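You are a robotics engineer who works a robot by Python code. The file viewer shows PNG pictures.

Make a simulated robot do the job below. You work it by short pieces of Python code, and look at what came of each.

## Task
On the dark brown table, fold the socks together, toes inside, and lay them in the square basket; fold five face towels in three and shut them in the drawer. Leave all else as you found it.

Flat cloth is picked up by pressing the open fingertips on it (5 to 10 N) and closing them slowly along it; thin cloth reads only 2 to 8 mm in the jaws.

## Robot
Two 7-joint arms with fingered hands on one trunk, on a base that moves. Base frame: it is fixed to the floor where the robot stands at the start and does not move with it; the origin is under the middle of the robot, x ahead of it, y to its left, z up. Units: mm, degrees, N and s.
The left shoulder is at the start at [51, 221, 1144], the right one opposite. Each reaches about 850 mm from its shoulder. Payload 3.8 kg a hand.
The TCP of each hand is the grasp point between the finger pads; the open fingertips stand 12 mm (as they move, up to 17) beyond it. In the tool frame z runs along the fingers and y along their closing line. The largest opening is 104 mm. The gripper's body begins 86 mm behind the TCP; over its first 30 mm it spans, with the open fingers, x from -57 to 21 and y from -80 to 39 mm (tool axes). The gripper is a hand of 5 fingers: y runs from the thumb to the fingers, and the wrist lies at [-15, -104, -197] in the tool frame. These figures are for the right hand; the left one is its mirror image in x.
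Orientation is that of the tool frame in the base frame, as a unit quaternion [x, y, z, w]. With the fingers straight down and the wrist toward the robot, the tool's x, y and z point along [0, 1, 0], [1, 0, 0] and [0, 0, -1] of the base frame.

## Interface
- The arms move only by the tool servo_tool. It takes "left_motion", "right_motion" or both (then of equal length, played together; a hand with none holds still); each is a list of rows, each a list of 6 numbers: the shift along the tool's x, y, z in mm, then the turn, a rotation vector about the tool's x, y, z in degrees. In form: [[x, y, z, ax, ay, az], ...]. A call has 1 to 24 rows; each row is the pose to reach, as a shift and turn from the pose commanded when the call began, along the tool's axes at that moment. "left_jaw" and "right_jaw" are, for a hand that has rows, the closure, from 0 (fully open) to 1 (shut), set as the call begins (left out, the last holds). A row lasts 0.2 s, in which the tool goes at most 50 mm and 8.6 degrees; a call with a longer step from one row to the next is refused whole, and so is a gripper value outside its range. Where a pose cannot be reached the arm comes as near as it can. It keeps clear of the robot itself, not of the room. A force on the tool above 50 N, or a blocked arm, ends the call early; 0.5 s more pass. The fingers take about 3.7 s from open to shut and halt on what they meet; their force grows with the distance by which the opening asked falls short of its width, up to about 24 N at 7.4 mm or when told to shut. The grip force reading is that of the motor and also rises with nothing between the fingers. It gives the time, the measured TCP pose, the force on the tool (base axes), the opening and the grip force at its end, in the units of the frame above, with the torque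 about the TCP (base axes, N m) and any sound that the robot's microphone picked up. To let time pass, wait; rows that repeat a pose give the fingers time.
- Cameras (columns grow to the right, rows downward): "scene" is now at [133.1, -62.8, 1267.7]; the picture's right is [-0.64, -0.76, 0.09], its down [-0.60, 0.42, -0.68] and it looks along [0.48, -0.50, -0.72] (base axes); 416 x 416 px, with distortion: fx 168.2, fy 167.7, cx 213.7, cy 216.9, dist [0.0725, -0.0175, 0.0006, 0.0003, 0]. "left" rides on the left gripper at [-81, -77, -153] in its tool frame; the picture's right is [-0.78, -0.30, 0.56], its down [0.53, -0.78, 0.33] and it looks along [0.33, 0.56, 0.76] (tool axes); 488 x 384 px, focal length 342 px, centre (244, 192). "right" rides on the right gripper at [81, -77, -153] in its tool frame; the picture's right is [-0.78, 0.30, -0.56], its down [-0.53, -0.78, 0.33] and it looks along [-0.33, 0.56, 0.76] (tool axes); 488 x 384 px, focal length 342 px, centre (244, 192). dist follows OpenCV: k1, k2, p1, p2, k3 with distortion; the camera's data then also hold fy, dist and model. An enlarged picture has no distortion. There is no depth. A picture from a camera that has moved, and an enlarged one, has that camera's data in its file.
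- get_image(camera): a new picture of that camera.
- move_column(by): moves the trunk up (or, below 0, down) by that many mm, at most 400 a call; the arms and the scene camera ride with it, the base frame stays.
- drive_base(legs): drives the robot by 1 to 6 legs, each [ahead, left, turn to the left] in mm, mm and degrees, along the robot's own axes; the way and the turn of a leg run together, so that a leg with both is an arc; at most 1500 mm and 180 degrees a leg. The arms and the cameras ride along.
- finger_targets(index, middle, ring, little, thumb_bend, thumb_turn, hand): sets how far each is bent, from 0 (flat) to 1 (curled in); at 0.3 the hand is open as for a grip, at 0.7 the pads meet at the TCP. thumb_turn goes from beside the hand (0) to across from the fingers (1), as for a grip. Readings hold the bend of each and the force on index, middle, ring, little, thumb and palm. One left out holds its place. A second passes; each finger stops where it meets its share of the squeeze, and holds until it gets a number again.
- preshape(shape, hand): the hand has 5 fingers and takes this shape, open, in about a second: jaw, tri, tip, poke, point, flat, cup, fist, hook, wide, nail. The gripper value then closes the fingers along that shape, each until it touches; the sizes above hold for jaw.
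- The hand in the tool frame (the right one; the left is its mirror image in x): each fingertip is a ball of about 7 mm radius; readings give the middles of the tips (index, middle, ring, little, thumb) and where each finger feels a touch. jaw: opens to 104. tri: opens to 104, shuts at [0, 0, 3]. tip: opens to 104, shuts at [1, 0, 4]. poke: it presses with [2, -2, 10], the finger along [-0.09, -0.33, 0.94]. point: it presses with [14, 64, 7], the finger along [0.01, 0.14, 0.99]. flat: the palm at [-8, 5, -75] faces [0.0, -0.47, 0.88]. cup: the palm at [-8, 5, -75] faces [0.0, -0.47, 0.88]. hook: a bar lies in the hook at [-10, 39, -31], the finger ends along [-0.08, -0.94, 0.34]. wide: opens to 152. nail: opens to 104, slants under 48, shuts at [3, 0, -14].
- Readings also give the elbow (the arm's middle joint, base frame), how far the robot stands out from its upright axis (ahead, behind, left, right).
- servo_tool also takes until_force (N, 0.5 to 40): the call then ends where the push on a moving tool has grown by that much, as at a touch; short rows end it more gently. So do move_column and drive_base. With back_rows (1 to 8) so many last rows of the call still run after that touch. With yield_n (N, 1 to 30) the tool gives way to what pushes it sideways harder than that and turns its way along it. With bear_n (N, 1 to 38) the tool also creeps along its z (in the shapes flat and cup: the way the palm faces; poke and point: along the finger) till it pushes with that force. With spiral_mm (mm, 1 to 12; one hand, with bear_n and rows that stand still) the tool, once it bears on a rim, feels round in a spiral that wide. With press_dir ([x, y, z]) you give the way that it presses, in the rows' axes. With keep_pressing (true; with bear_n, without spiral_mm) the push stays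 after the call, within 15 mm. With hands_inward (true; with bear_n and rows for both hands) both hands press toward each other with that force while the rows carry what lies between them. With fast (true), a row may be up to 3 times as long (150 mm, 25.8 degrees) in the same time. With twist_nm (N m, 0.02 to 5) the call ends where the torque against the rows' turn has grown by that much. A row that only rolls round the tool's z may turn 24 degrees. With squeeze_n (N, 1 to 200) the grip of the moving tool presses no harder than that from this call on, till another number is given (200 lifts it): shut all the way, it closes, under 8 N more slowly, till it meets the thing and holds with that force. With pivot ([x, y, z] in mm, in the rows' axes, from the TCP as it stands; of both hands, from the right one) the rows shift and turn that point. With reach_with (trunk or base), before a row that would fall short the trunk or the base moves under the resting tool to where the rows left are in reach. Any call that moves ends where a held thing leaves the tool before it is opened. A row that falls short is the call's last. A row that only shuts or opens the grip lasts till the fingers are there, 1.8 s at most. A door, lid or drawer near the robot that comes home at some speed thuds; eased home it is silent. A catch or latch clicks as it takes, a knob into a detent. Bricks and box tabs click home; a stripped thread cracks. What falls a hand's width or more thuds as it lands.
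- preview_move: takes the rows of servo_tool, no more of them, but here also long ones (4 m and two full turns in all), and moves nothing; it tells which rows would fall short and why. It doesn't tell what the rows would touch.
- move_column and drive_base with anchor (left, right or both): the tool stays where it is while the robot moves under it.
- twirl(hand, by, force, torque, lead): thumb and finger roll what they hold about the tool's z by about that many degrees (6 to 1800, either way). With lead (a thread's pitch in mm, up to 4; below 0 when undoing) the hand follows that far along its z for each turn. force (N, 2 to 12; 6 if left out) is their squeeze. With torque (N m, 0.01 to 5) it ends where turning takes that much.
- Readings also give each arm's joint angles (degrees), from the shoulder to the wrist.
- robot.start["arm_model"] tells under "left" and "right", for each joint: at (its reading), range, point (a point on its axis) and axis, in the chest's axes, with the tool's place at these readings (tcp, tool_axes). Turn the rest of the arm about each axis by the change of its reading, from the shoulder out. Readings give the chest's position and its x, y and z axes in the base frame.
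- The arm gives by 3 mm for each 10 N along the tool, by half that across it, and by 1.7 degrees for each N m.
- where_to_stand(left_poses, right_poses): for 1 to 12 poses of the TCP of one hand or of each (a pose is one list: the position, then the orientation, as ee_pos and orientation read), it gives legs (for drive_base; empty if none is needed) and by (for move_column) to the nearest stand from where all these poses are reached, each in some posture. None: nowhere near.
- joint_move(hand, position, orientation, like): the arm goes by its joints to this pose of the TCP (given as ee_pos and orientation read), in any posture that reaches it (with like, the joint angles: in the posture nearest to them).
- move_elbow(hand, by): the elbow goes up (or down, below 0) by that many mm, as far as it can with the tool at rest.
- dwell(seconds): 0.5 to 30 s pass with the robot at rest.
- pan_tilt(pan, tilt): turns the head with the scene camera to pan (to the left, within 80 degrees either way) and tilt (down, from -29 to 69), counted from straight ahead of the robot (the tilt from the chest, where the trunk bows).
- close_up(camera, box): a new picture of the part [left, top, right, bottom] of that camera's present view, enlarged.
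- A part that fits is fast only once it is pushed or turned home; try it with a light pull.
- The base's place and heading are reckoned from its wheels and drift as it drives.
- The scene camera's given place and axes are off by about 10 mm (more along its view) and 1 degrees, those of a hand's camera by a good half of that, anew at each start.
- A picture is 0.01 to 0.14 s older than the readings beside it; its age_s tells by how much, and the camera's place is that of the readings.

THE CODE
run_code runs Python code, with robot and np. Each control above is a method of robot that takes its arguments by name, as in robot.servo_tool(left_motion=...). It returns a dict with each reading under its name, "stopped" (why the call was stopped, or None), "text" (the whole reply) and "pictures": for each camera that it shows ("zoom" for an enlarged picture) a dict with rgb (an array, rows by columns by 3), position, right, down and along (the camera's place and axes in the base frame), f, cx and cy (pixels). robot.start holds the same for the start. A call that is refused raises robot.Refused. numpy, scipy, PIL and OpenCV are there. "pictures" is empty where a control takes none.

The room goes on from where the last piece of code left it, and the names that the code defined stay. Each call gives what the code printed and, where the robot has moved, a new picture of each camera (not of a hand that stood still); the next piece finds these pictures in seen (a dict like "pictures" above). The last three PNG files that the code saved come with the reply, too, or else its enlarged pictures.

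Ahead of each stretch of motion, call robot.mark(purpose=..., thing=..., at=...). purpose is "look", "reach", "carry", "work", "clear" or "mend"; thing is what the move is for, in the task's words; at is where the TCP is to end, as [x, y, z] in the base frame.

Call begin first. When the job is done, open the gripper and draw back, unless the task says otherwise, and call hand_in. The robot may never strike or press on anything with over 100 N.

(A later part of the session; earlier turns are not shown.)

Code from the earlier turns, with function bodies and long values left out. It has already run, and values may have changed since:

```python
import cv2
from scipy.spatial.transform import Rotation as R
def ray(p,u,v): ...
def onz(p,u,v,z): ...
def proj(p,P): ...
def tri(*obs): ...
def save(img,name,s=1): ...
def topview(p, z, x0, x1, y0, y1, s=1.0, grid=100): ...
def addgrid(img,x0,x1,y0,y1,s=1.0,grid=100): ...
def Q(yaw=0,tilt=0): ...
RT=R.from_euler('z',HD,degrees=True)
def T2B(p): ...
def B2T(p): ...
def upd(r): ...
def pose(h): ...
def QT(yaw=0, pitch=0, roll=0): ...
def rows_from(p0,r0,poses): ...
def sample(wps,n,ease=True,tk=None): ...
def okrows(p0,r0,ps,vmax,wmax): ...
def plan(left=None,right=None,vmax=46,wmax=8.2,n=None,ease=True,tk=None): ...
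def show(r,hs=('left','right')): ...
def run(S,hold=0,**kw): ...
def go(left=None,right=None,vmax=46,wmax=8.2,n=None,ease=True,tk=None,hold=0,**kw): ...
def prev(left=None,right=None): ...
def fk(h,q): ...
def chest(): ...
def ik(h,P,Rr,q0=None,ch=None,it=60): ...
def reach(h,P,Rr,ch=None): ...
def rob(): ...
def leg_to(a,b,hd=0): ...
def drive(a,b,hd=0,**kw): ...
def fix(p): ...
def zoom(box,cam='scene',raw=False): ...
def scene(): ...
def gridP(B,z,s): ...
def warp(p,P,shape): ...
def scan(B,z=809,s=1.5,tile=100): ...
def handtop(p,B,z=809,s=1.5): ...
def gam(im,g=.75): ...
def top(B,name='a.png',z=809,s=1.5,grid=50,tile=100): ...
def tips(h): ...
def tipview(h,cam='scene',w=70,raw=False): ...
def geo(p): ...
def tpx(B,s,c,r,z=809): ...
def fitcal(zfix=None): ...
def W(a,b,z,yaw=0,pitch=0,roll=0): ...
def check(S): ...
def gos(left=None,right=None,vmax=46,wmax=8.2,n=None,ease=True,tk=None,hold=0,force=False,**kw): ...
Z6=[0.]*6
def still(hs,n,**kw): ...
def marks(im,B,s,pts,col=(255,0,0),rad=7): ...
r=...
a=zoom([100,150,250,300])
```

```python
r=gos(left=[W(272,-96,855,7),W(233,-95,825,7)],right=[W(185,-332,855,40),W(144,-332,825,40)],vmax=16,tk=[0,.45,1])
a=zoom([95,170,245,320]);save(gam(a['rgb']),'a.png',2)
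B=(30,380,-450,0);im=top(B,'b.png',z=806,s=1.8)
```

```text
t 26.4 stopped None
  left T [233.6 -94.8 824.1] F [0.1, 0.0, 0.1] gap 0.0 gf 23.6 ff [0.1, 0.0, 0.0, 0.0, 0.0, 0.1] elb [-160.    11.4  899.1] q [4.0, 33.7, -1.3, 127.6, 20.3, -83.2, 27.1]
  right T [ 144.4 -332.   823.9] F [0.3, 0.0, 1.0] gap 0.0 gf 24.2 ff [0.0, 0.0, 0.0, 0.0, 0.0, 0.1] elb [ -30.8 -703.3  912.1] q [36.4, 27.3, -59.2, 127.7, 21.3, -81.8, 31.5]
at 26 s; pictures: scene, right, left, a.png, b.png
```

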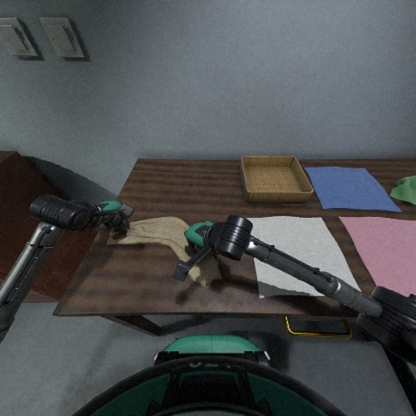

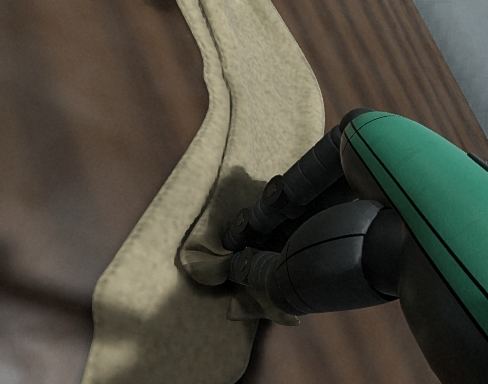

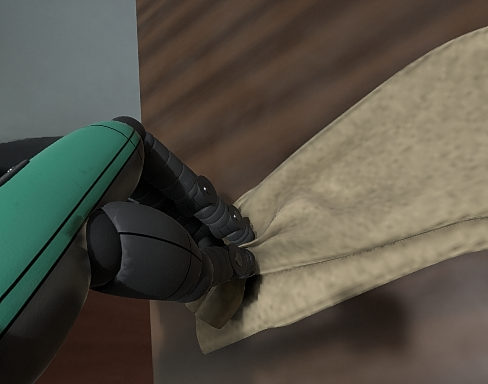

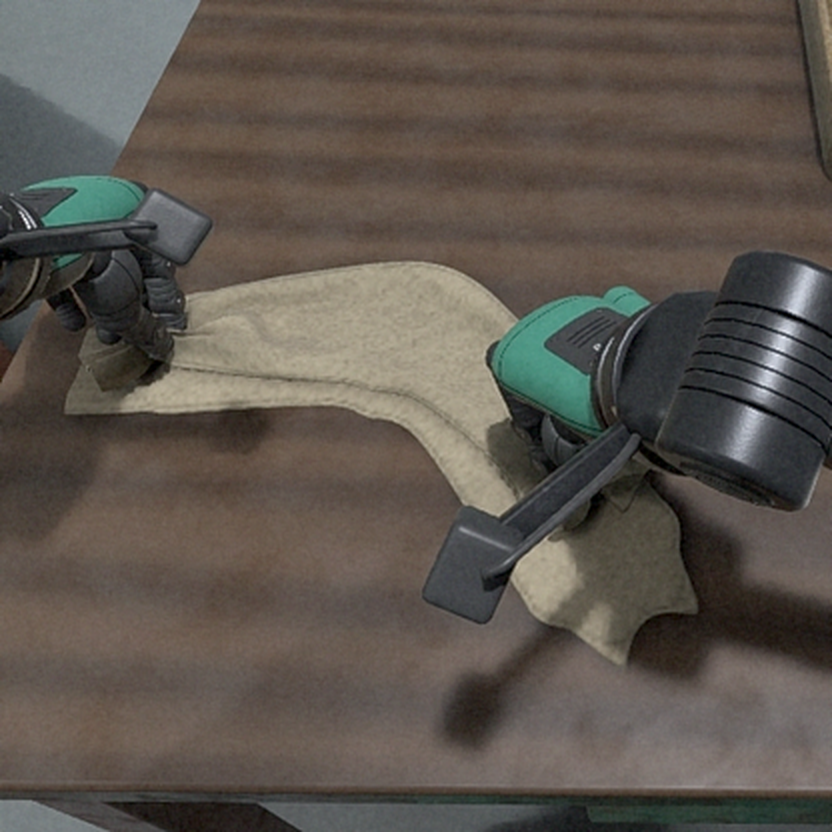

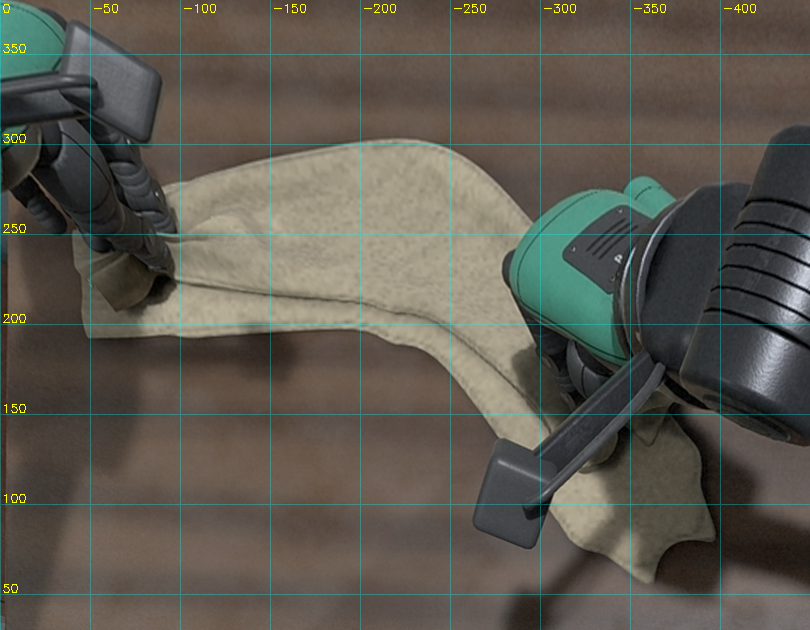

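```python
r=gos(left=[W(229,-95,822,7)],right=[W(130,-328,823,40)],vmax=10)
robot.mark(purpose='clear',thing='socks',at=list(T2B([112,-343,823])))
r=gos(left=[W(229,-95,821,7)],right=[W(112,-343,822,40)],n=9,ease=False,left_jaw=.5,right_jaw=.5)
a=zoom([95,170,245,320]);save(gam(a['rgb']),'a.png',2)
```

```text
t 27.3 stopped None
  left T [228.8 -95.4 822.4] F [0.0, 0.2, 0.4] gap 0.0 gf 24.1 ff [0.1, 0.1, 0.1, 0.0, 0.0, 0.1] elb [-164.8   11.7  899. ] q [2.9, 33.7, -0.9, 128.4, 20.0, -83.0, 27.3]
  right T [ 129.8 -328.3  823.1] F [0.3, -0.2, 1.2] gap 0.0 gf 24.1 ff [0.1, 0.0, 0.1, 0.0, 0.0, 0.1] elb [ -35.1 -702.1  909.1] q [35.5, 27.1, -60.3, 129.2, 20.2, -82.9, 32.3]
t 29.6 stopped None
  left T [229.3 -95.2 821.5] F [0.1, 0.1, 0.4] gap 51.3 gf 0.0 ff [0.1, 0.0, 0.0, 0.0, 0.0, 0.0] elb [-164.    11.9  899. ] q [3.0, 33.7, -1.4, 128.3, 19.5, -83.0, 27.3]
  right T [ 112.2 -343.2  821.3] F [-0.2, 0.0, 0.2] gap 51.9 gf 0.0 ff [0.0, 0.0, 0.1, 0.0, 0.0, 0.1] elb [ -48.9 -719.2  910. ] q [32.9, 30.6, -60.4, 133.6, 18.9, -82.9, 33.6]
at 30 s; pictures: scene, right, left, a.png
```

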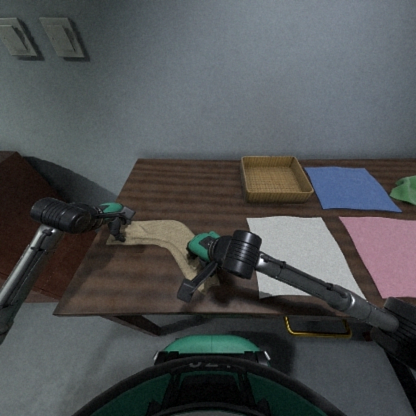

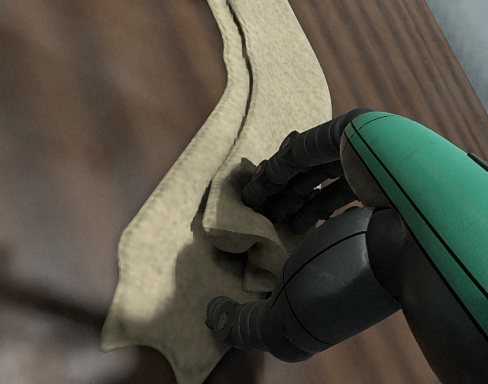

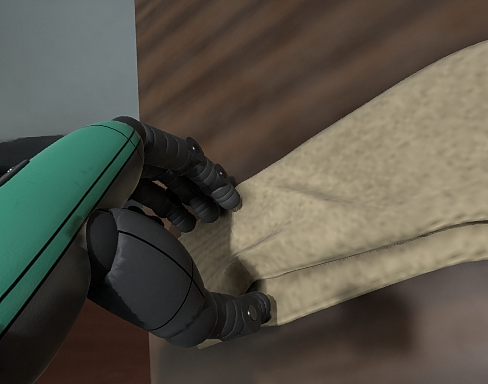

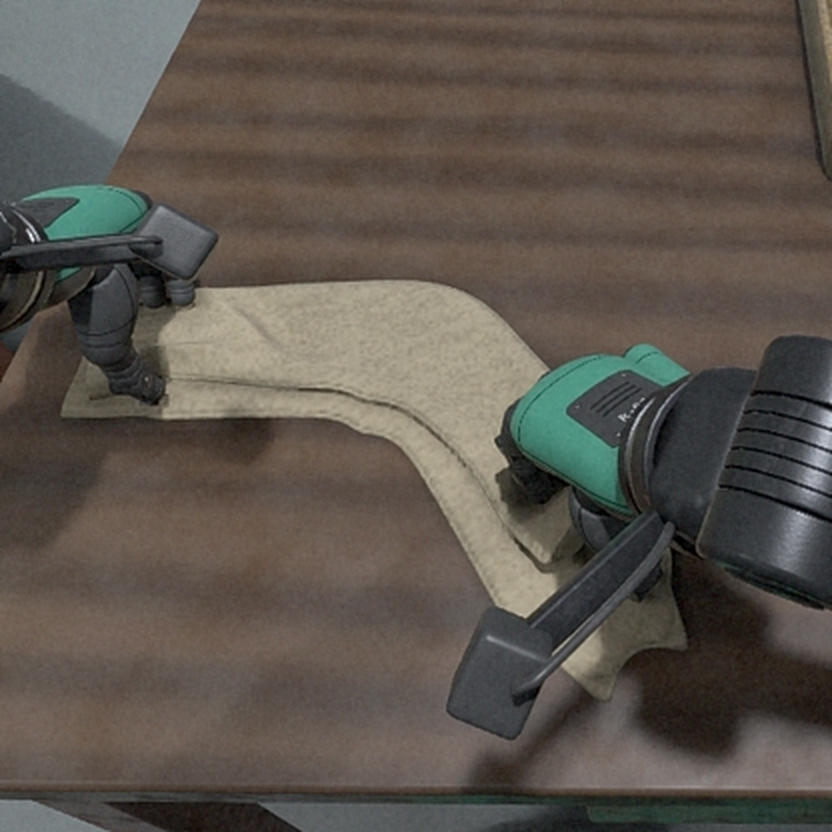

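```python
r=gos(left=[W(229,-90,850,5),W(232,-55,875,0)],right=[W(114,-346,850,40),W(150,-425,880,35)],tk=[0,.4,1],vmax=30)
a=zoom([95,190,245,340]);save(gam(a['rgb']),'a.png',2)
B=(20,340,-450,0);im=top(B,'b.png',z=806,s=2)
```

```text
t 31.5 stopped None
  left T [231.3 -54.5 874.8] F [0.1, 0.4, 0.3] gap 51.3 gf 0.0 ff [0.0, 0.1, 0.1, 0.1, 0.1, 0.0] elb [-153.6   36.1  917.9] q [5.3, 38.6, 9.6, 128.1, 35.2, -86.4, 17.0]
  right T [ 150.2 -425.4  880.3] F [-0.2, 0.2, -0.3] gap 51.9 gf 0.1 ff [0.0, 0.1, 0.0, 0.0, 0.1, 0.1] elb [ -52.  -774.1  946.9] q [34.3, 42.4, -43.6, 139.8, 35.6, -84.7, 31.2]
at 31 s; pictures: scene, right, left, a.png, b.png
```

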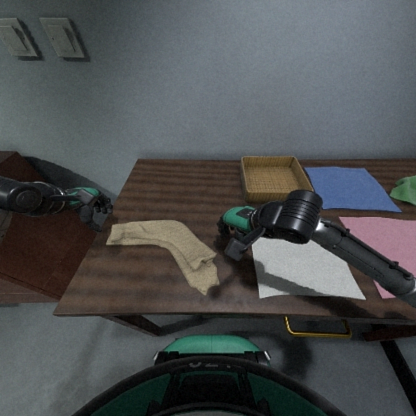

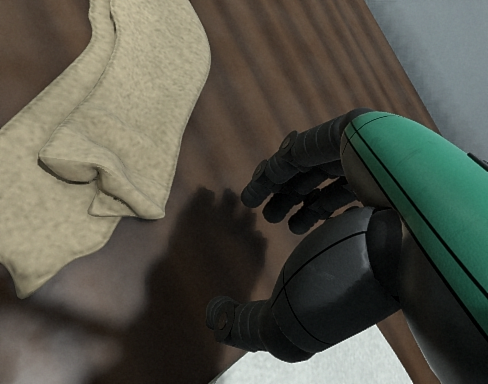

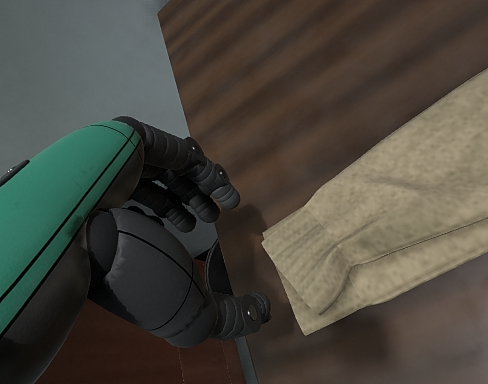

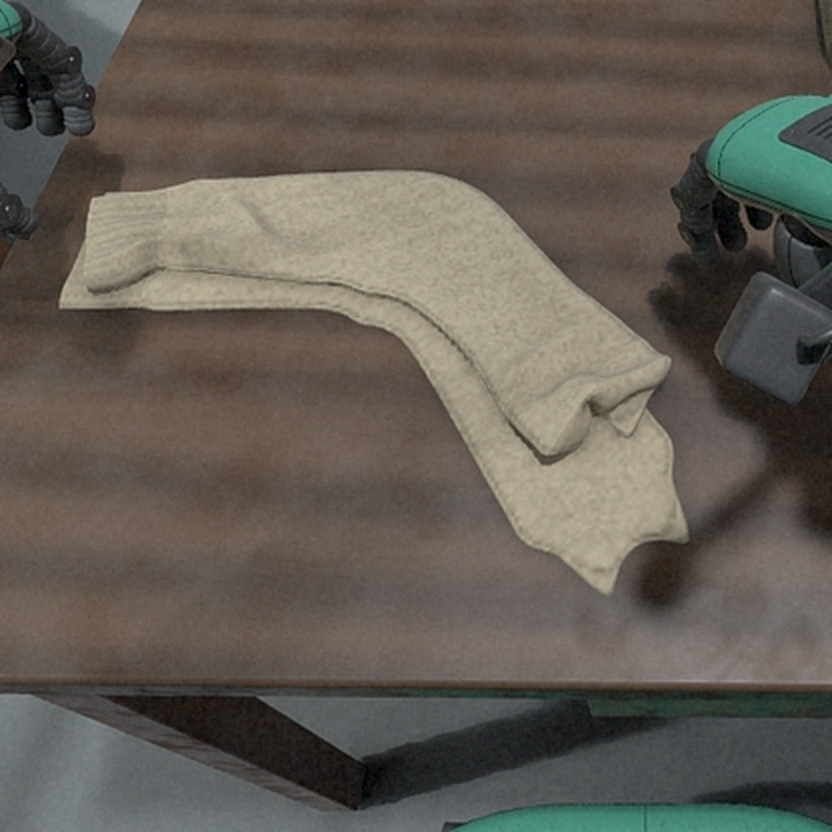

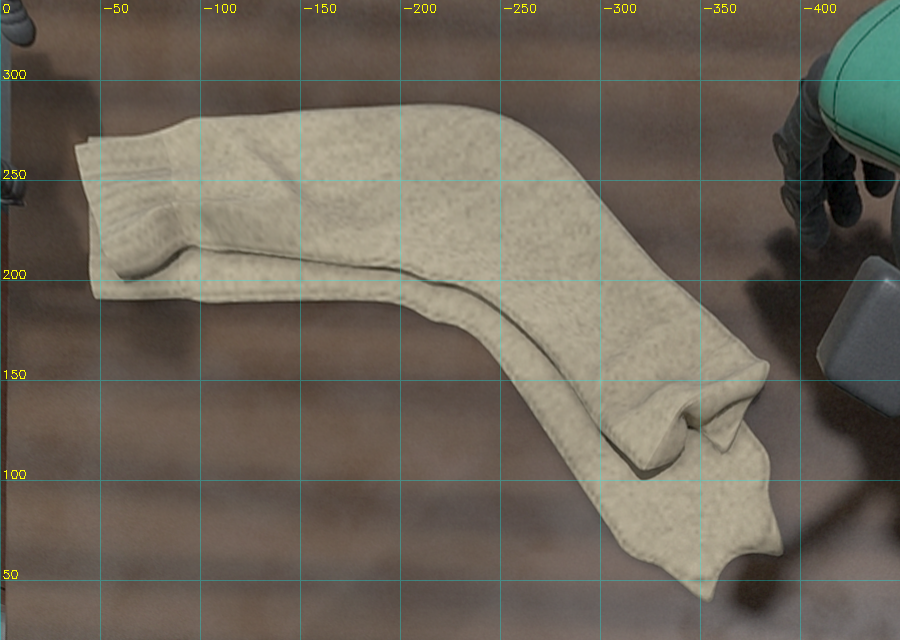

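```python
a=zoom([0,100,190,250],'right');save(gam(a['rgb']),'a.png',2)
b=zoom([175,240,235,300]);save(gam(b['rgb']),'b.png',2)
c=zoom([240,180,440,340],'left');save(gam(c['rgb']),'c.png',2)
ZA,ZB=a,b
```

```text
at 31 s; pictures: a.png, b.png, c.png
```

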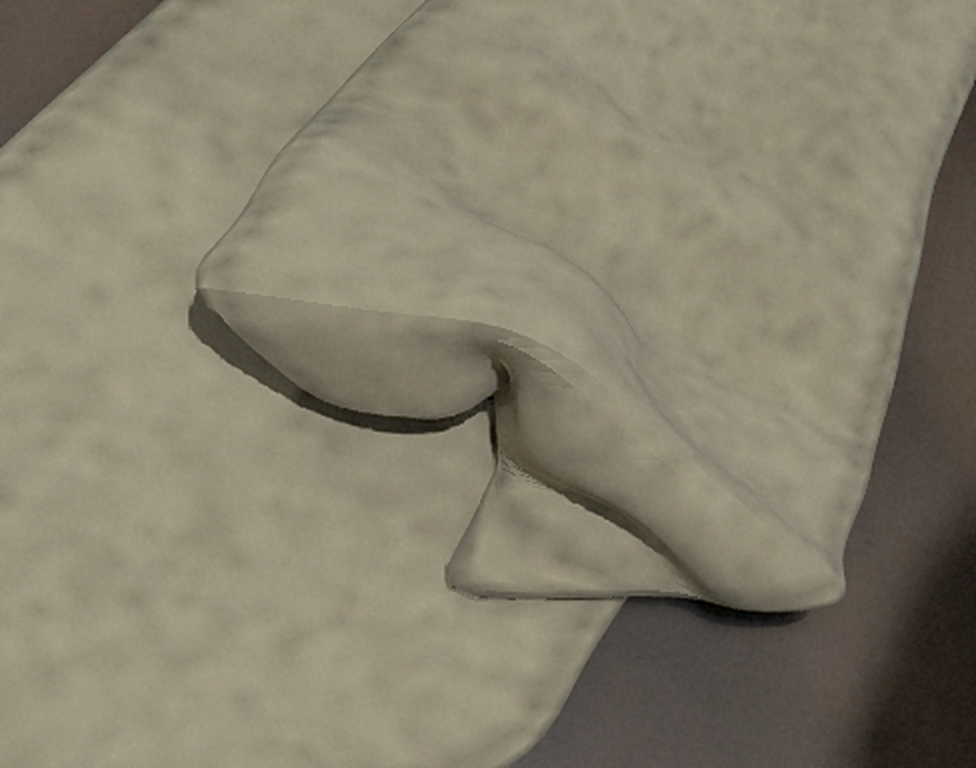

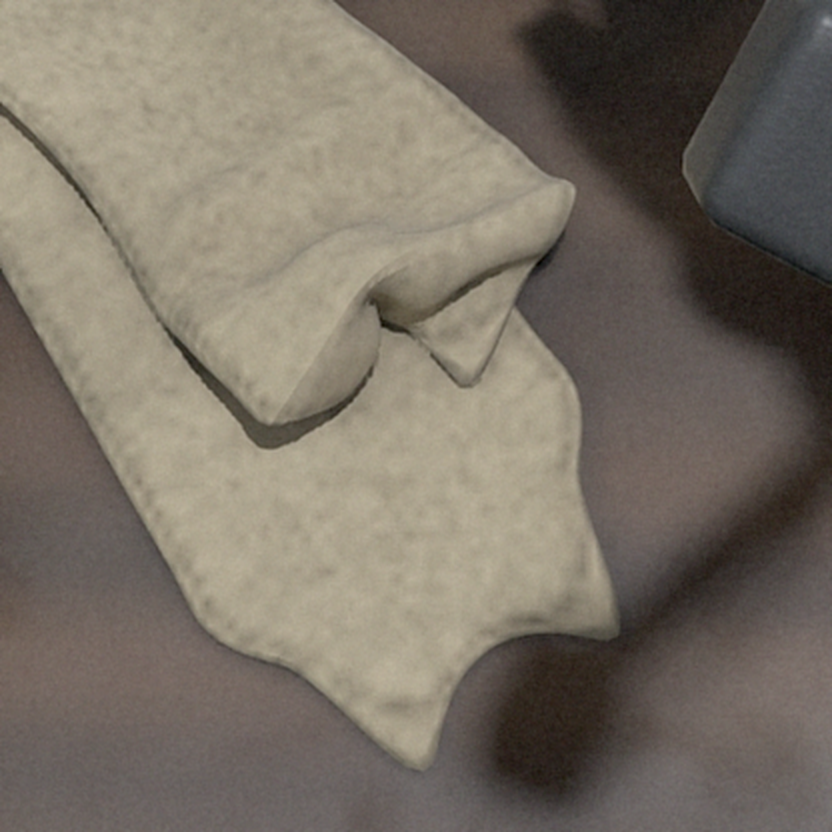

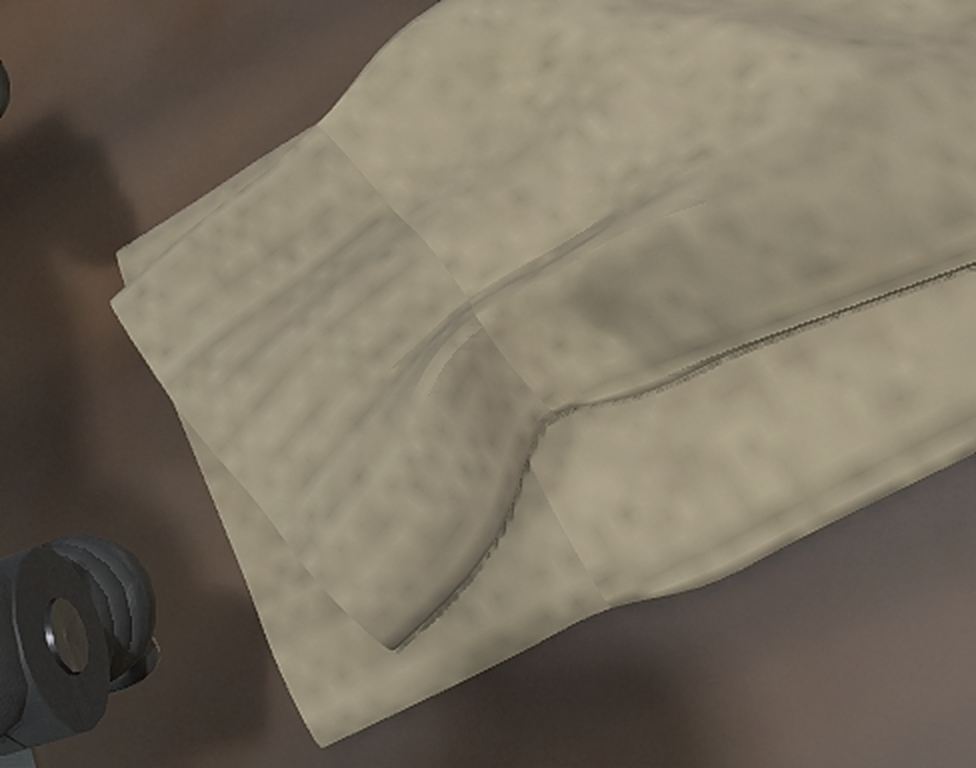

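```python
for nm,pa,pb in[('left tip',(198,285),(268,420)),('right tip',(843,590),(573,186)),('dimple',(497,360),(374,296)),('toe tip',(452,585),(470,381))]:
    X,e=tri((ZA,pa[0]/2,pa[1]/2),(ZB,pb[0]/2,pb[1]/2));print(nm,B2T(X),np.round(e,1))
X,e=tri((seen['right'],22,297),(ZB,422/2,766/2));print('lower toe',B2T(X),e)
for yaw in (40,30,0,-20,-35,-50):
    print(yaw,[reach('right',*W(a,b,815,yaw)) for a,b in[(60,-365),(80,-355),(120,-340),(200,-250),(230,-180)]],[reach('left',*W(a,b,815,yaw)) for a,b in[(60,-365),(80,-355),(120,-340),(200,-250),(230,-180),(230,-50)]])
```

```text
left tip [  89.7 -326.1  842.9] [1. 1.]
right tip [ 133.  -383.2  852.7] [0.4 0.4]
dimple [ 110.8 -345.3  850.6] [0.8 0.8]
toe tip [ 100.5 -363.4  835.9] [0.6 0.6]
lower toe [  71.7 -364.1  678.9] [14.960090040431329, 14.960090040431389]
40 [True, True, True, True, True] [True, True, True, True, True, True]
30 [True, True, True, True, True] [True, True, True, True, True, True]
0 [True, True, True, True, True] [True, True, True, True, True, True]
-20 [True, True, True, True, True] [False, True, True, True, True, True]
-35 [True, True, True, True, False] [False, True, True, True, True, True]
-50 [True, True, True, False, False] [False, True, True, True, True, True]
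at 31 s; pictures: none, as the robot has not moved
```

```python
robot.mark(purpose='mend',thing='tucked toe of the upper sock',at=list(T2B([122,-361,832])))
r=upd(robot.preshape(shape='poke',hand='right'));print(r['right_fingertips'])
def Wp(off,a,b,z,yaw=0,pitch=0,roll=0):
    # pose that puts tool point off at table point (a,b,z)
    p,q=W(a,b,z,yaw,pitch,roll);return (p-q.apply(off),q)
PK=np.array([2,-2,10.])
S=plan(left=[W(238,-200,865,-30),W(238,-255,828,-45)],right=[Wp(PK,128,-380,850,35,0),Wp(PK,121,-361,820,35,0)],vmax=36)
print(check(S));prev(right=[Wp(PK,121,-361,808,35,0),Wp(PK,70,-386,808,35,0)])
r=run(S);show(r)
def over(cam,pts,box=None,g=.7,sc=2):
    z=zoom(box,cam) if box is not None else (scene() if cam=='scene' else robot.get_image(camera=cam)['pictures'][cam])
    im=cv2.resize(gam(z['rgb'],g),None,fx=sc,fy=sc,interpolation=cv2.INTER_CUBIC)
    for t in pts:
        u,v=proj(z,t)[0];rr=7*z['f']/((t-z['position'])@z['along'])
        cv2.circle(im,(int(sc*u),int(sc*v)),int(sc*rr),(255,0,0),1)
    return im
t=tips('right')[0];t2=t.copy();t2[2]=809
save(over('right',[t,t2],[100,130,380,350]),'a.png')
```

```text
[[1.3, 5.8, 5.2], [-9.1, -3.2, -42.3], [-25.0, -6.0, -51.2], [-38.9, -8.9, -54.3], [10.2, -0.3, -38.6]]
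True
every row is in reach
right fingertips at the last pose, as now bent (base frame): [[600.0, -361.0, 813.0], [595.0, -374.0, 860.0], [599.0, -390.0, 869.0], [602.0, -404.0, 872.0], [591.0, -355.0, 856.0]]
t 35.3 stopped None
  left T [ 237.5 -255.3  827.5] F [-0.1, 0.4, 0.0] gap 51.3 gf 0.0 ff [0.0, 0.1, 0.0, 0.0, 0.0, 0.0] elb [-82.3  -3.4 905.8] q [22.6, 32.2, -22.3, 119.1, 44.4, -78.9, -7.7]
  right T [ 123.6 -361.2  829.9] F [-0.1, 0.0, 0.0] gap 0.0 gf 0.2 ff [0.0, 0.1, 0.0, 0.1, 0.0, 0.1] elb [ -49.8 -725.3  912.9] q [32.7, 32.1, -57.8, 134.8, 18.7, -85.1, 36.2]
at 36 s; pictures: scene, right, left, a.png
```

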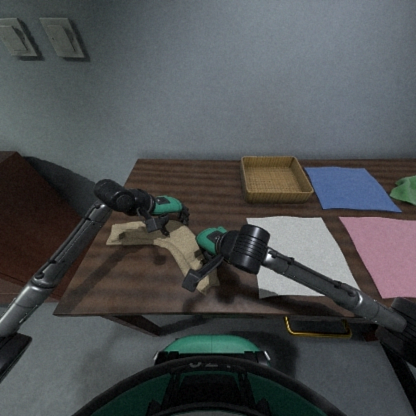

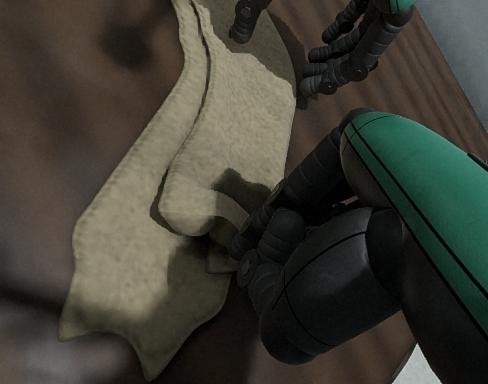

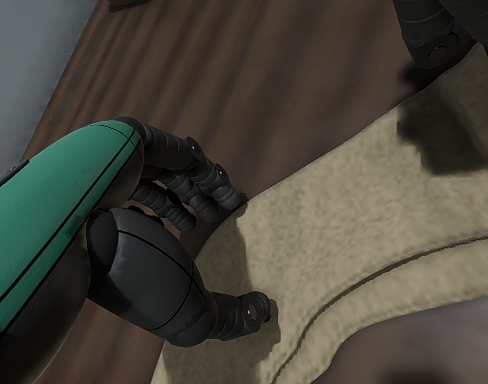

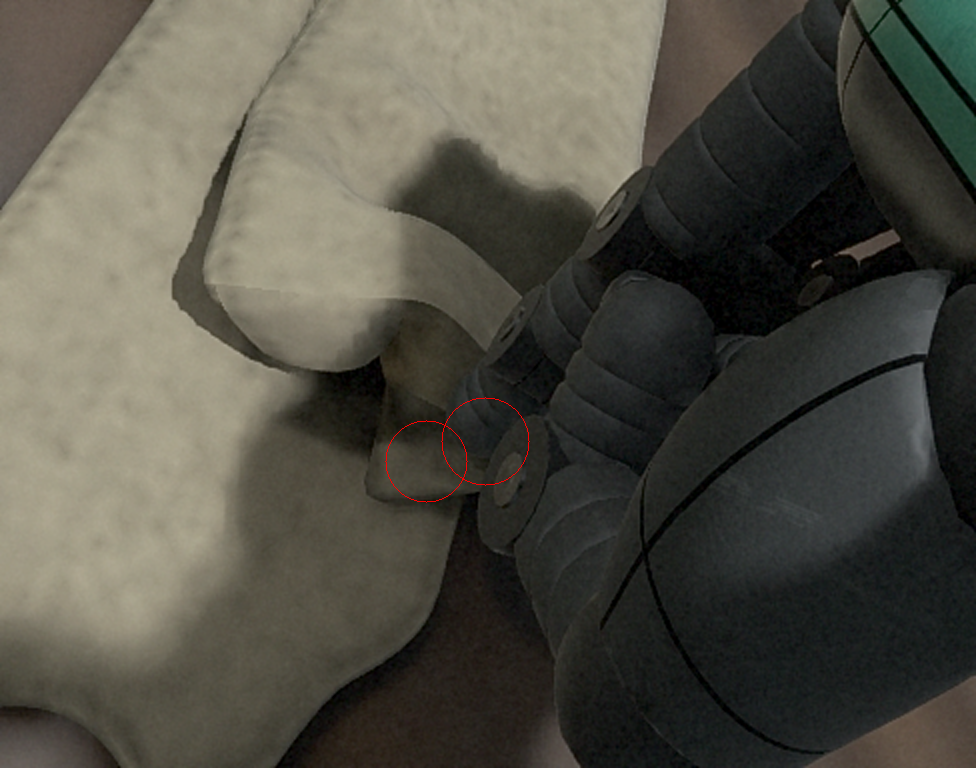

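```python
r=gos(left=[W(236,-253,820,-45)],right=[W(121,-362,821,35)],vmax=6)
r=still(['left','right'],7,bear_n=3,press_dir=[0,0,1])
def here(h):
    p,q=pose(h);return B2T(p),q
def rel(h,da=0,db=0,dz=0,dyaw=0):
    p,q=pose(h);return (p+RT.apply([da,db,dz]),R.from_euler('z',dyaw,degrees=True)*q)
r=gos(left=[rel('left')],right=[rel('right',-54,-25)],n=10,ease=False,bear_n=3,press_dir=[0,0,1])
save(over('right',[],[0,80,380,384]),'a.png')
```

```text
t 37.3 stopped None
  left T [ 235.7 -253.1  820.2] F [-0.1, 0.2, 0.0] gap 51.3 gf 0.0 ff [0.0, 0.0, 0.0, 0.1, 0.0, 0.1] elb [-90.   -0.9 905.1] q [20.8, 32.8, -21.7, 119.2, 44.4, -76.8, -8.5]
  right T [ 121.3 -361.9  820.9] F [-0.2, 0.0, 0.2] gap 0.0 gf 0.0 ff [0.1, 0.0, 0.0, 0.0, 0.0, 0.0] elb [ -57.  -729.8  912.9] q [31.3, 33.1, -58.2, 134.6, 17.7, -82.9, 36.3]
t 39.3 stopped None
  left T [ 235.8 -253.5  815.5] F [-0.5, -0.1, 3.3] gap 52.2 gf 0.1 ff [0.0, 0.0, 0.0, 0.0, 0.1, 0.0] elb [-91.9  -1.2 904.1] q [20.4, 32.7, -21.9, 118.8, 44.1, -76.2, -8.7]
  right T [ 121.4 -362.7  813. ] F [0.3, 0.1, 0.9] gap 0.0 gf 0.1 ff [0.0, 0.1, 0.1, 0.0, 0.1, 0.0] elb [ -59.7 -731.5  912. ] q [30.6, 33.5, -58.6, 134.0, 16.9, -81.5, 36.3]
right hand would fall short: row 10 (row 10: joint 4 at its end (1 is at the shoulder); short by 3.0 mm and 0.0 degrees; the last pose is in reach with the trunk moved by 50.0 mm; with reach_with the robot looks for a place from which the rows are in reach)
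Traceback (most recent call last):
  File "code25", line 8, in <module>
    r=gos(left=[rel('left')],right=[rel('right',-54,-25)],n=10,ease=False,bear_n=3,press_dir=[0,0,1])
  File "code15", line 13, in gos
    if not check(S) and not force: raise RuntimeError('not in reach')
                                   ^^^^^^^^^^^^^^^^^^^^^^^^^^^^^^^^^^
RuntimeError: not in reach
at 39 s; pictures: scene, right, left
```

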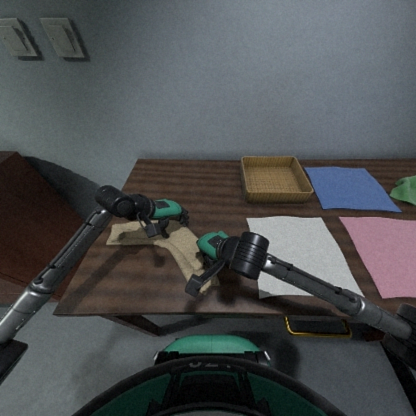

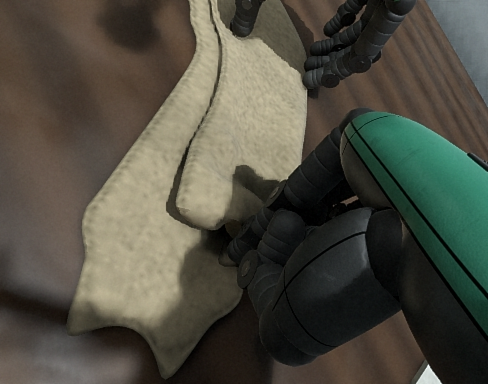

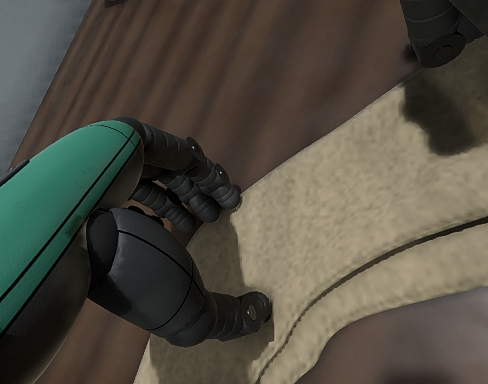

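```python
r=still(['left','right'],3,bear_n=3,press_dir=[0,0,1])
r=gos(left=[rel('left')],right=[rel('right',-52,-17)],n=10,ease=False,bear_n=3,press_dir=[0,0,1],force=True)
save(over('right',[],[0,80,380,384]),'a.png')
```

```text
t 40.1 stopped None
  left T [ 235.6 -253.3  815.1] F [-0.2, 0.0, 2.6] gap 51.9 gf 0.0 ff [0.0, 0.0, 0.0, 0.0, 0.0, 0.1] elb [-91.9  -1.2 904.1] q [20.4, 32.7, -21.9, 118.7, 44.1, -76.1, -8.8]
  right T [ 121.2 -362.6  812.5] F [-0.2, 0.0, 2.4] gap 0.0 gf 0.1 ff [0.0, 0.0, 0.0, 0.0, 0.0, 0.0] elb [ -60.5 -732.7  912. ] q [30.5, 33.5, -58.6, 133.9, 16.9, -81.4, 36.3]
t 42.6 stopped None
  left T [ 235.4 -253.5  815.5] F [-0.8, -0.2, 2.9] gap 51.9 gf 0.2 ff [0.0, 0.0, 0.0, 0.0, 0.0, 0.0] elb [-91.   -1.1 903.9] q [20.5, 32.7, -21.9, 118.8, 44.1, -76.3, -8.6]
  right T [  69.  -378.7  812.8] F [1.8, 0.5, 2.5] gap 0.0 gf 0.1 ff [0.1, 0.0, 0.0, 0.0, 0.0, 0.0] elb [ -91.3 -756.4  915. ] q [24.3, 39.2, -61.2, 143.2, 10.6, -82.4, 39.8]
at 43 s; pictures: scene, right, a.png
```

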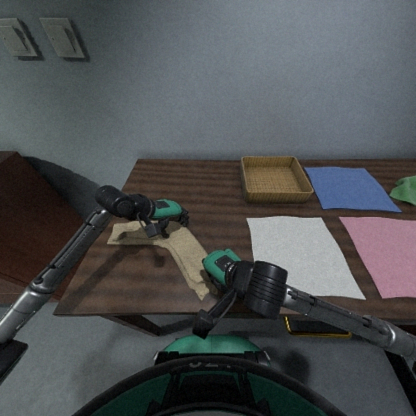

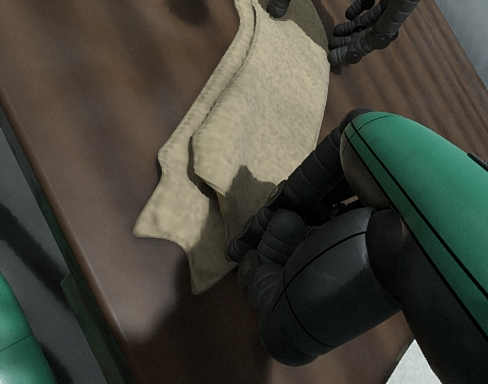

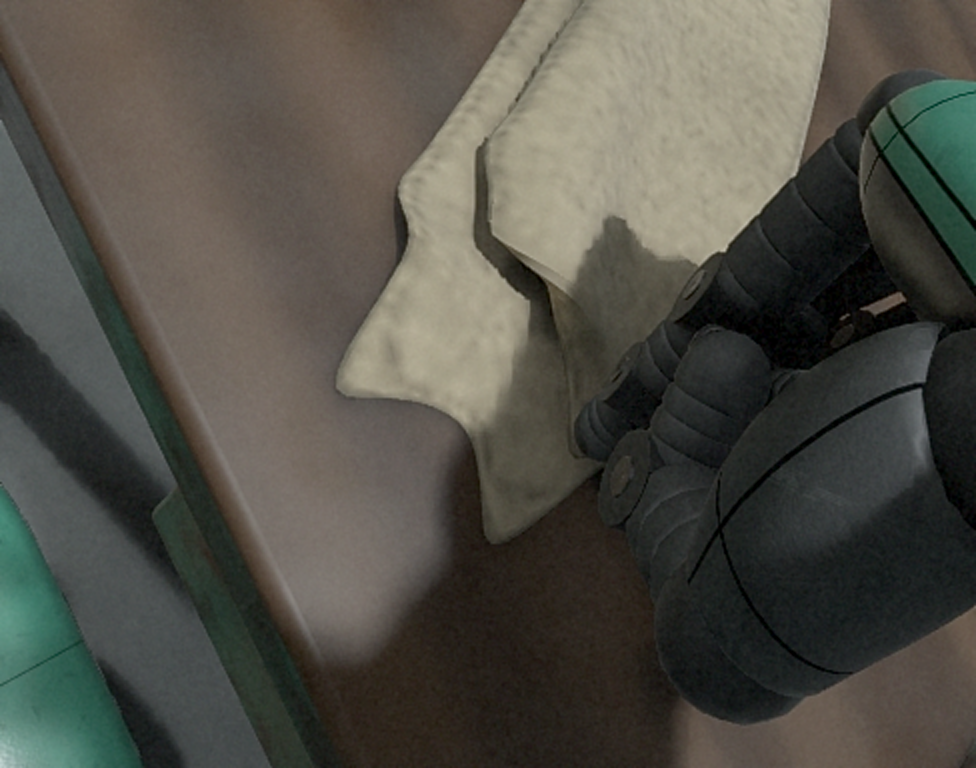

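```python
robot.mark(purpose='clear',thing='socks',at=list(T2B([69,-379,883])))
r=upd(robot.move_column(by=70));show(r);print(r['chest position'],r['chest axes'])
save(over('right',[],[0,60,330,340]),'a.png')
B=(0,340,-450,0);im=top(B,'b.png',z=806,s=2)
k=robot.get_image(camera='right')['pictures']['right']
save(addgrid(gam(handtop(k,B,z=806,s=2)),*B,s=2,grid=50),'c.png')
```

```text
t 44.2 stopped None
  left T [ 235.2 -252.6  883.5] F [-0.2, 0.0, 0.3] gap 51.9 gf 0.1 ff [0.0, 0.1, 0.0, 0.1, 0.1, 0.1] elb [ -87.7   18.9 1002. ] q [23.7, 38.1, -29.6, 113.7, 48.5, -70.6, -5.5]
  right T [  68.7 -379.5  879.7] F [0.4, 0.6, -0.3] gap 0.0 gf 0.0 ff [0.0, 0.0, 0.0, 0.0, 0.1, 0.0] elb [-144.9 -729.4  964. ] q [10.7, 32.5, -50.8, 139.8, 9.6, -82.3, 28.9]
[299.1, -288.2, 1220.9] [[0.9771, -0.1999, -0.0724], [0.2004, 0.9797, 0.0], [0.0709, -0.0145, 0.9974]]
at 44 s; pictures: scene, right, left, a.png, b.png, c.png
```

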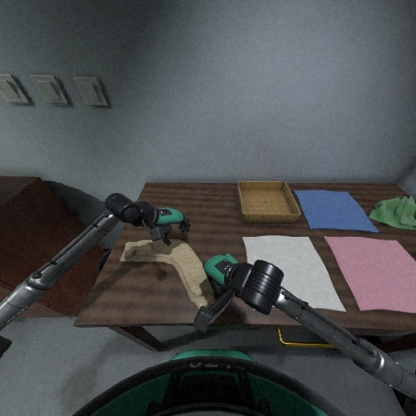

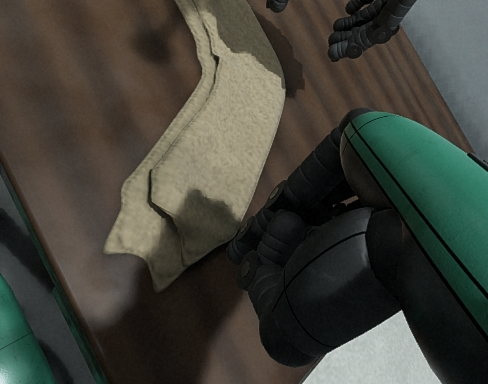

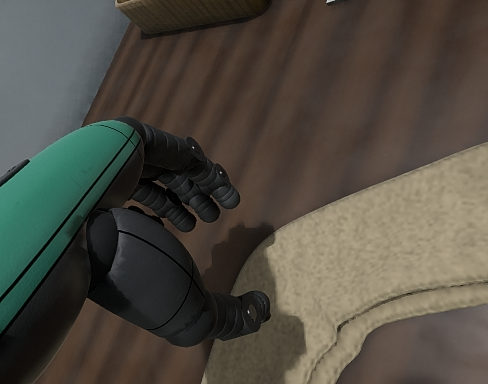

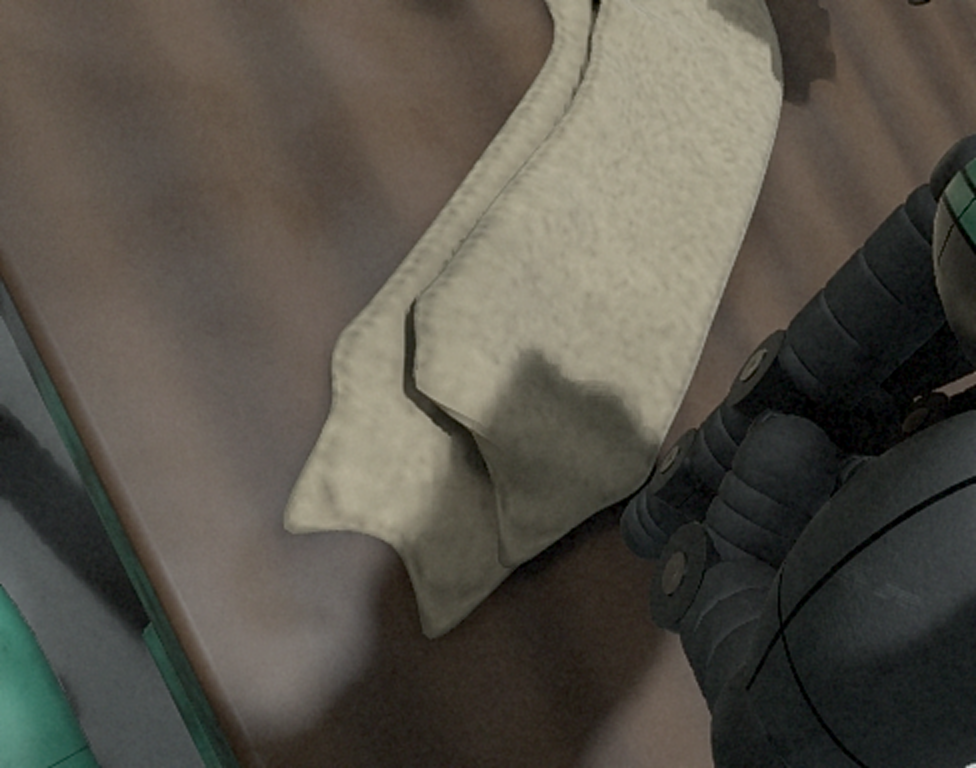

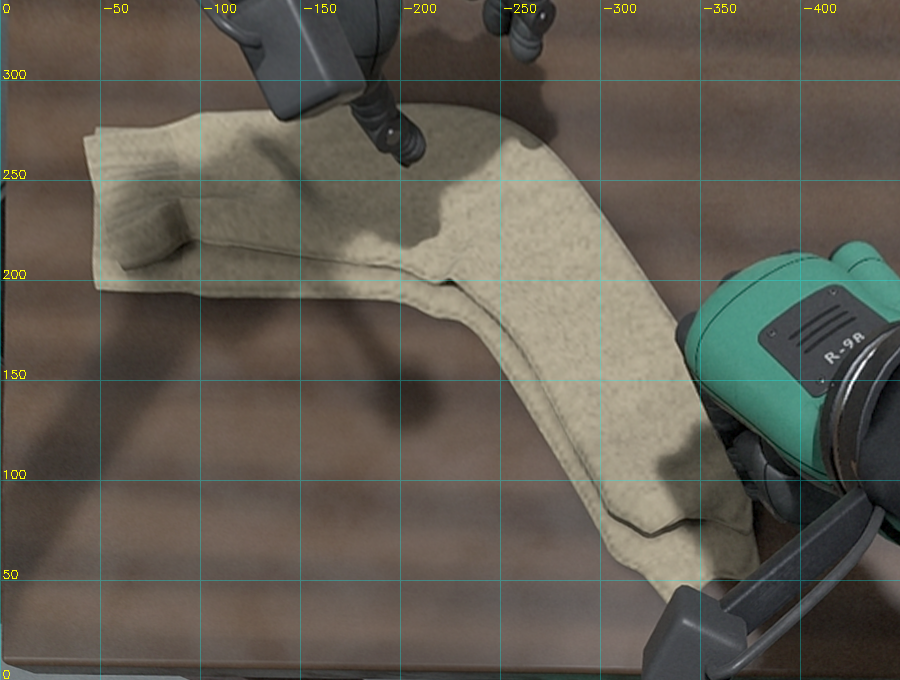

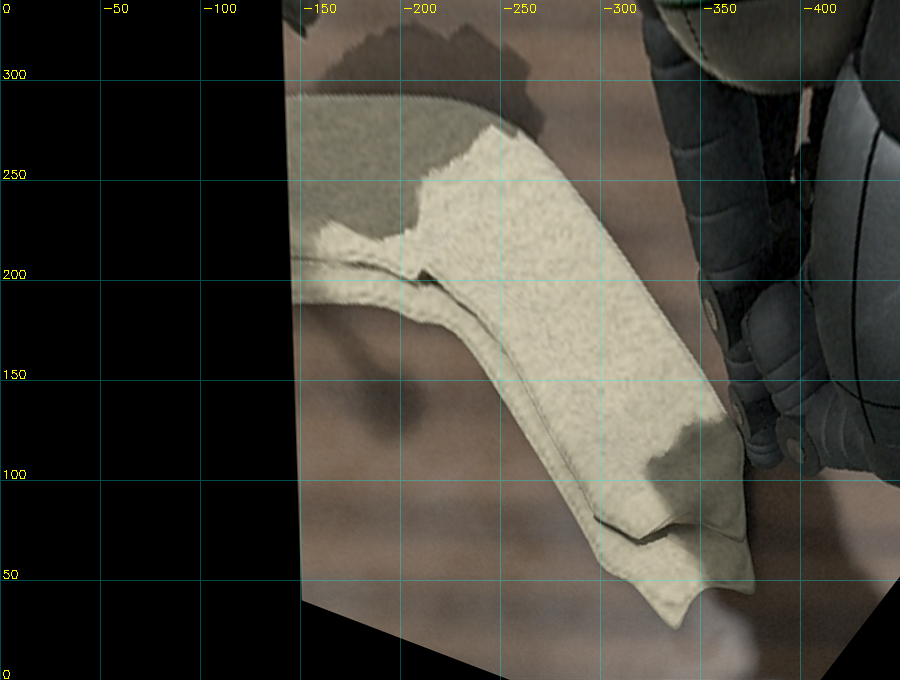

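```python
robot.mark(purpose='reach',thing='toes of the socks',at=list(T2B([67,-341,816])))
r=upd(robot.preshape(shape='jaw',hand='right'))
r=gos(left=[W(236,-150,880,-65),W(233,-60,865,-88)],right=[W(68,-345,850,31),W(67,-341,826,30)],vmax=30,wmax=6,right_jaw=.5,left_jaw=.62,n=10)
t=tips('right');t2=t.copy();t2[:,2]=807
save(over('right',list(t2[[0,1,2,4]]),[60,110,380,384]),'a.png')
```

```text
t 48.0 stopped None
  left T [233.6 -60.  865.9] F [0.0, 0.1, 0.1] gap 37.7 gf 0.0 ff [0.0, 0.1, 0.0, 0.1, 0.1, 0.0] elb [ -85.    70.5 1055. ] q [29.2, 50.9, -21.3, 83.9, 90.8, -86.8, -79.2]
  right T [  67.4 -340.9  826.2] F [-0.2, 0.0, -0.1] gap 51.9 gf 0.0 ff [0.0, 0.0, 0.0, 0.0, 0.0, 0.1] elb [-155.  -694.6  946. ] q [8.8, 25.4, -57.9, 129.0, -2.6, -77.9, 34.3]
at 48 s; pictures: scene, right, left, a.png
```

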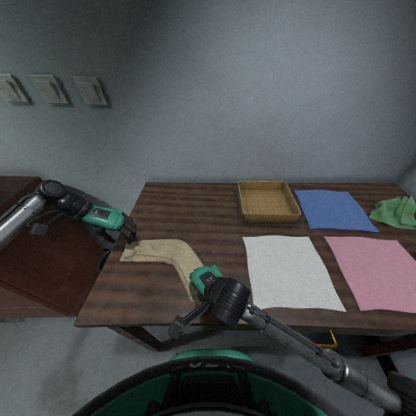

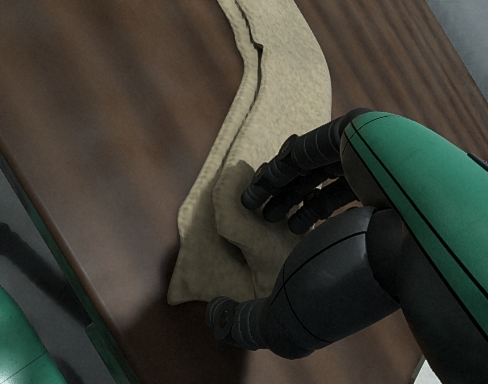

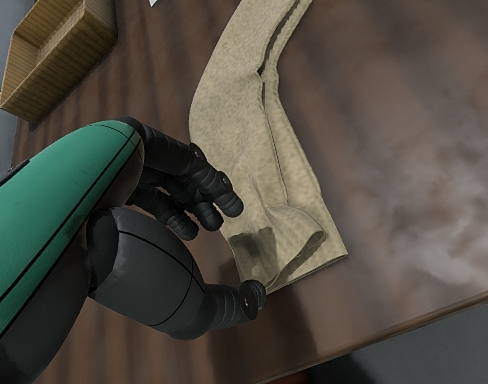

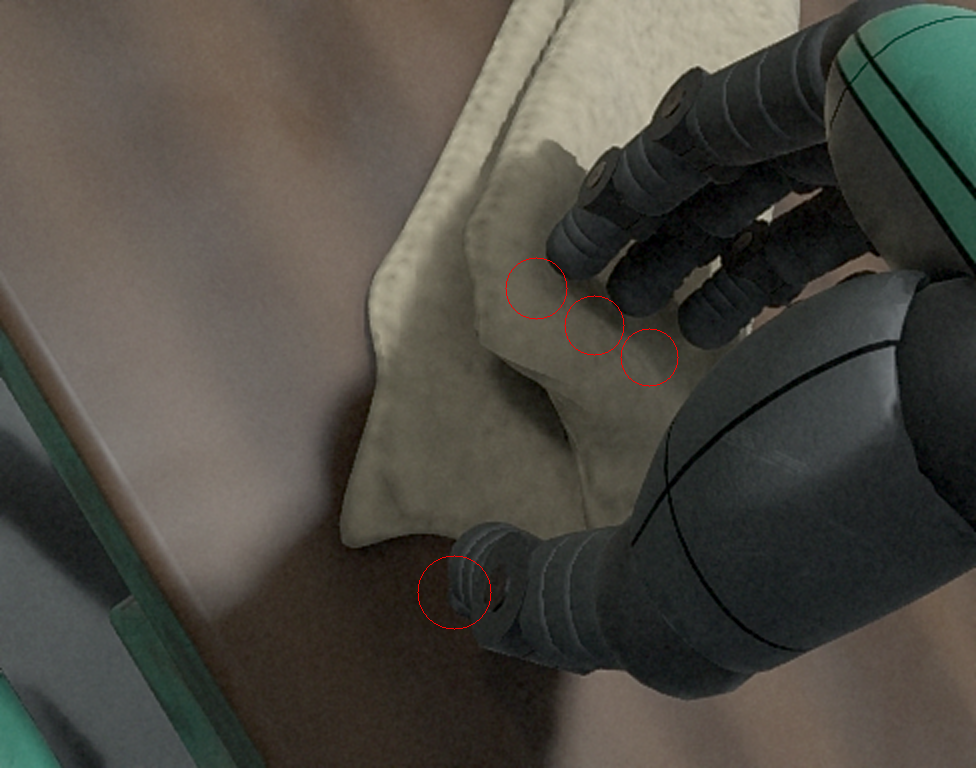

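```python
def fwd(h,d,dz=0):
    p,q=pose(h);y=q.apply([0,1,0]);y[2]=0;y/=np.linalg.norm(y);return (p+y*d+[0,0,dz],q)
r=gos(right=[W(68,-340,815,30)],vmax=8)
r=still(['right'],4,bear_n=7)
r=gos(right=[fwd('right',23)],n=9,ease=False,hold=3,bear_n=7,right_jaw=1.0)
print(r['right_fingertips'])
save(over('right',[],[60,110,380,384]),'a.png')
```

```text
t 48.9 stopped None
  right T [  68.5 -340.   816.3] F [-0.8, -0.5, 4.2] gap 51.9 gf 0.1 ff [0.0, 0.1, 0.1, 0.1, 0.0, 0.1] elb [-157.1 -694.   945. ] q [8.2, 25.3, -58.2, 127.5, -3.8, -76.2, 35.0]
t 49.8 stopped None
  right T [  68.5 -339.6  815.6] F [-1.0, -1.1, 6.7] gap 52.2 gf 0.2 ff [0.1, 0.1, 0.0, 0.0, 0.1, 0.0] elb [-158.  -694.4  945.1] q [8.1, 25.4, -58.3, 127.4, -4.2, -75.7, 35.2]
t 53.1 stopped None
  right T [  87.9 -327.9  815.3] F [0.1, -0.7, 6.2] gap 0.0 gf 24.0 ff [0.0, 0.0, 0.0, 0.1, 0.0, 0.0] elb [-144.1 -678.   941.7] q [10.9, 22.1, -57.5, 123.4, -2.2, -76.1, 33.8]
[[5.0, 3.1, 4.0], [-11.2, 1.7, 2.8], [-27.9, 0.4, -0.4], [-42.9, 2.5, -12.2], [-0.6, -10.2, 4.2]]
at 53 s; pictures: scene, right, a.png
```

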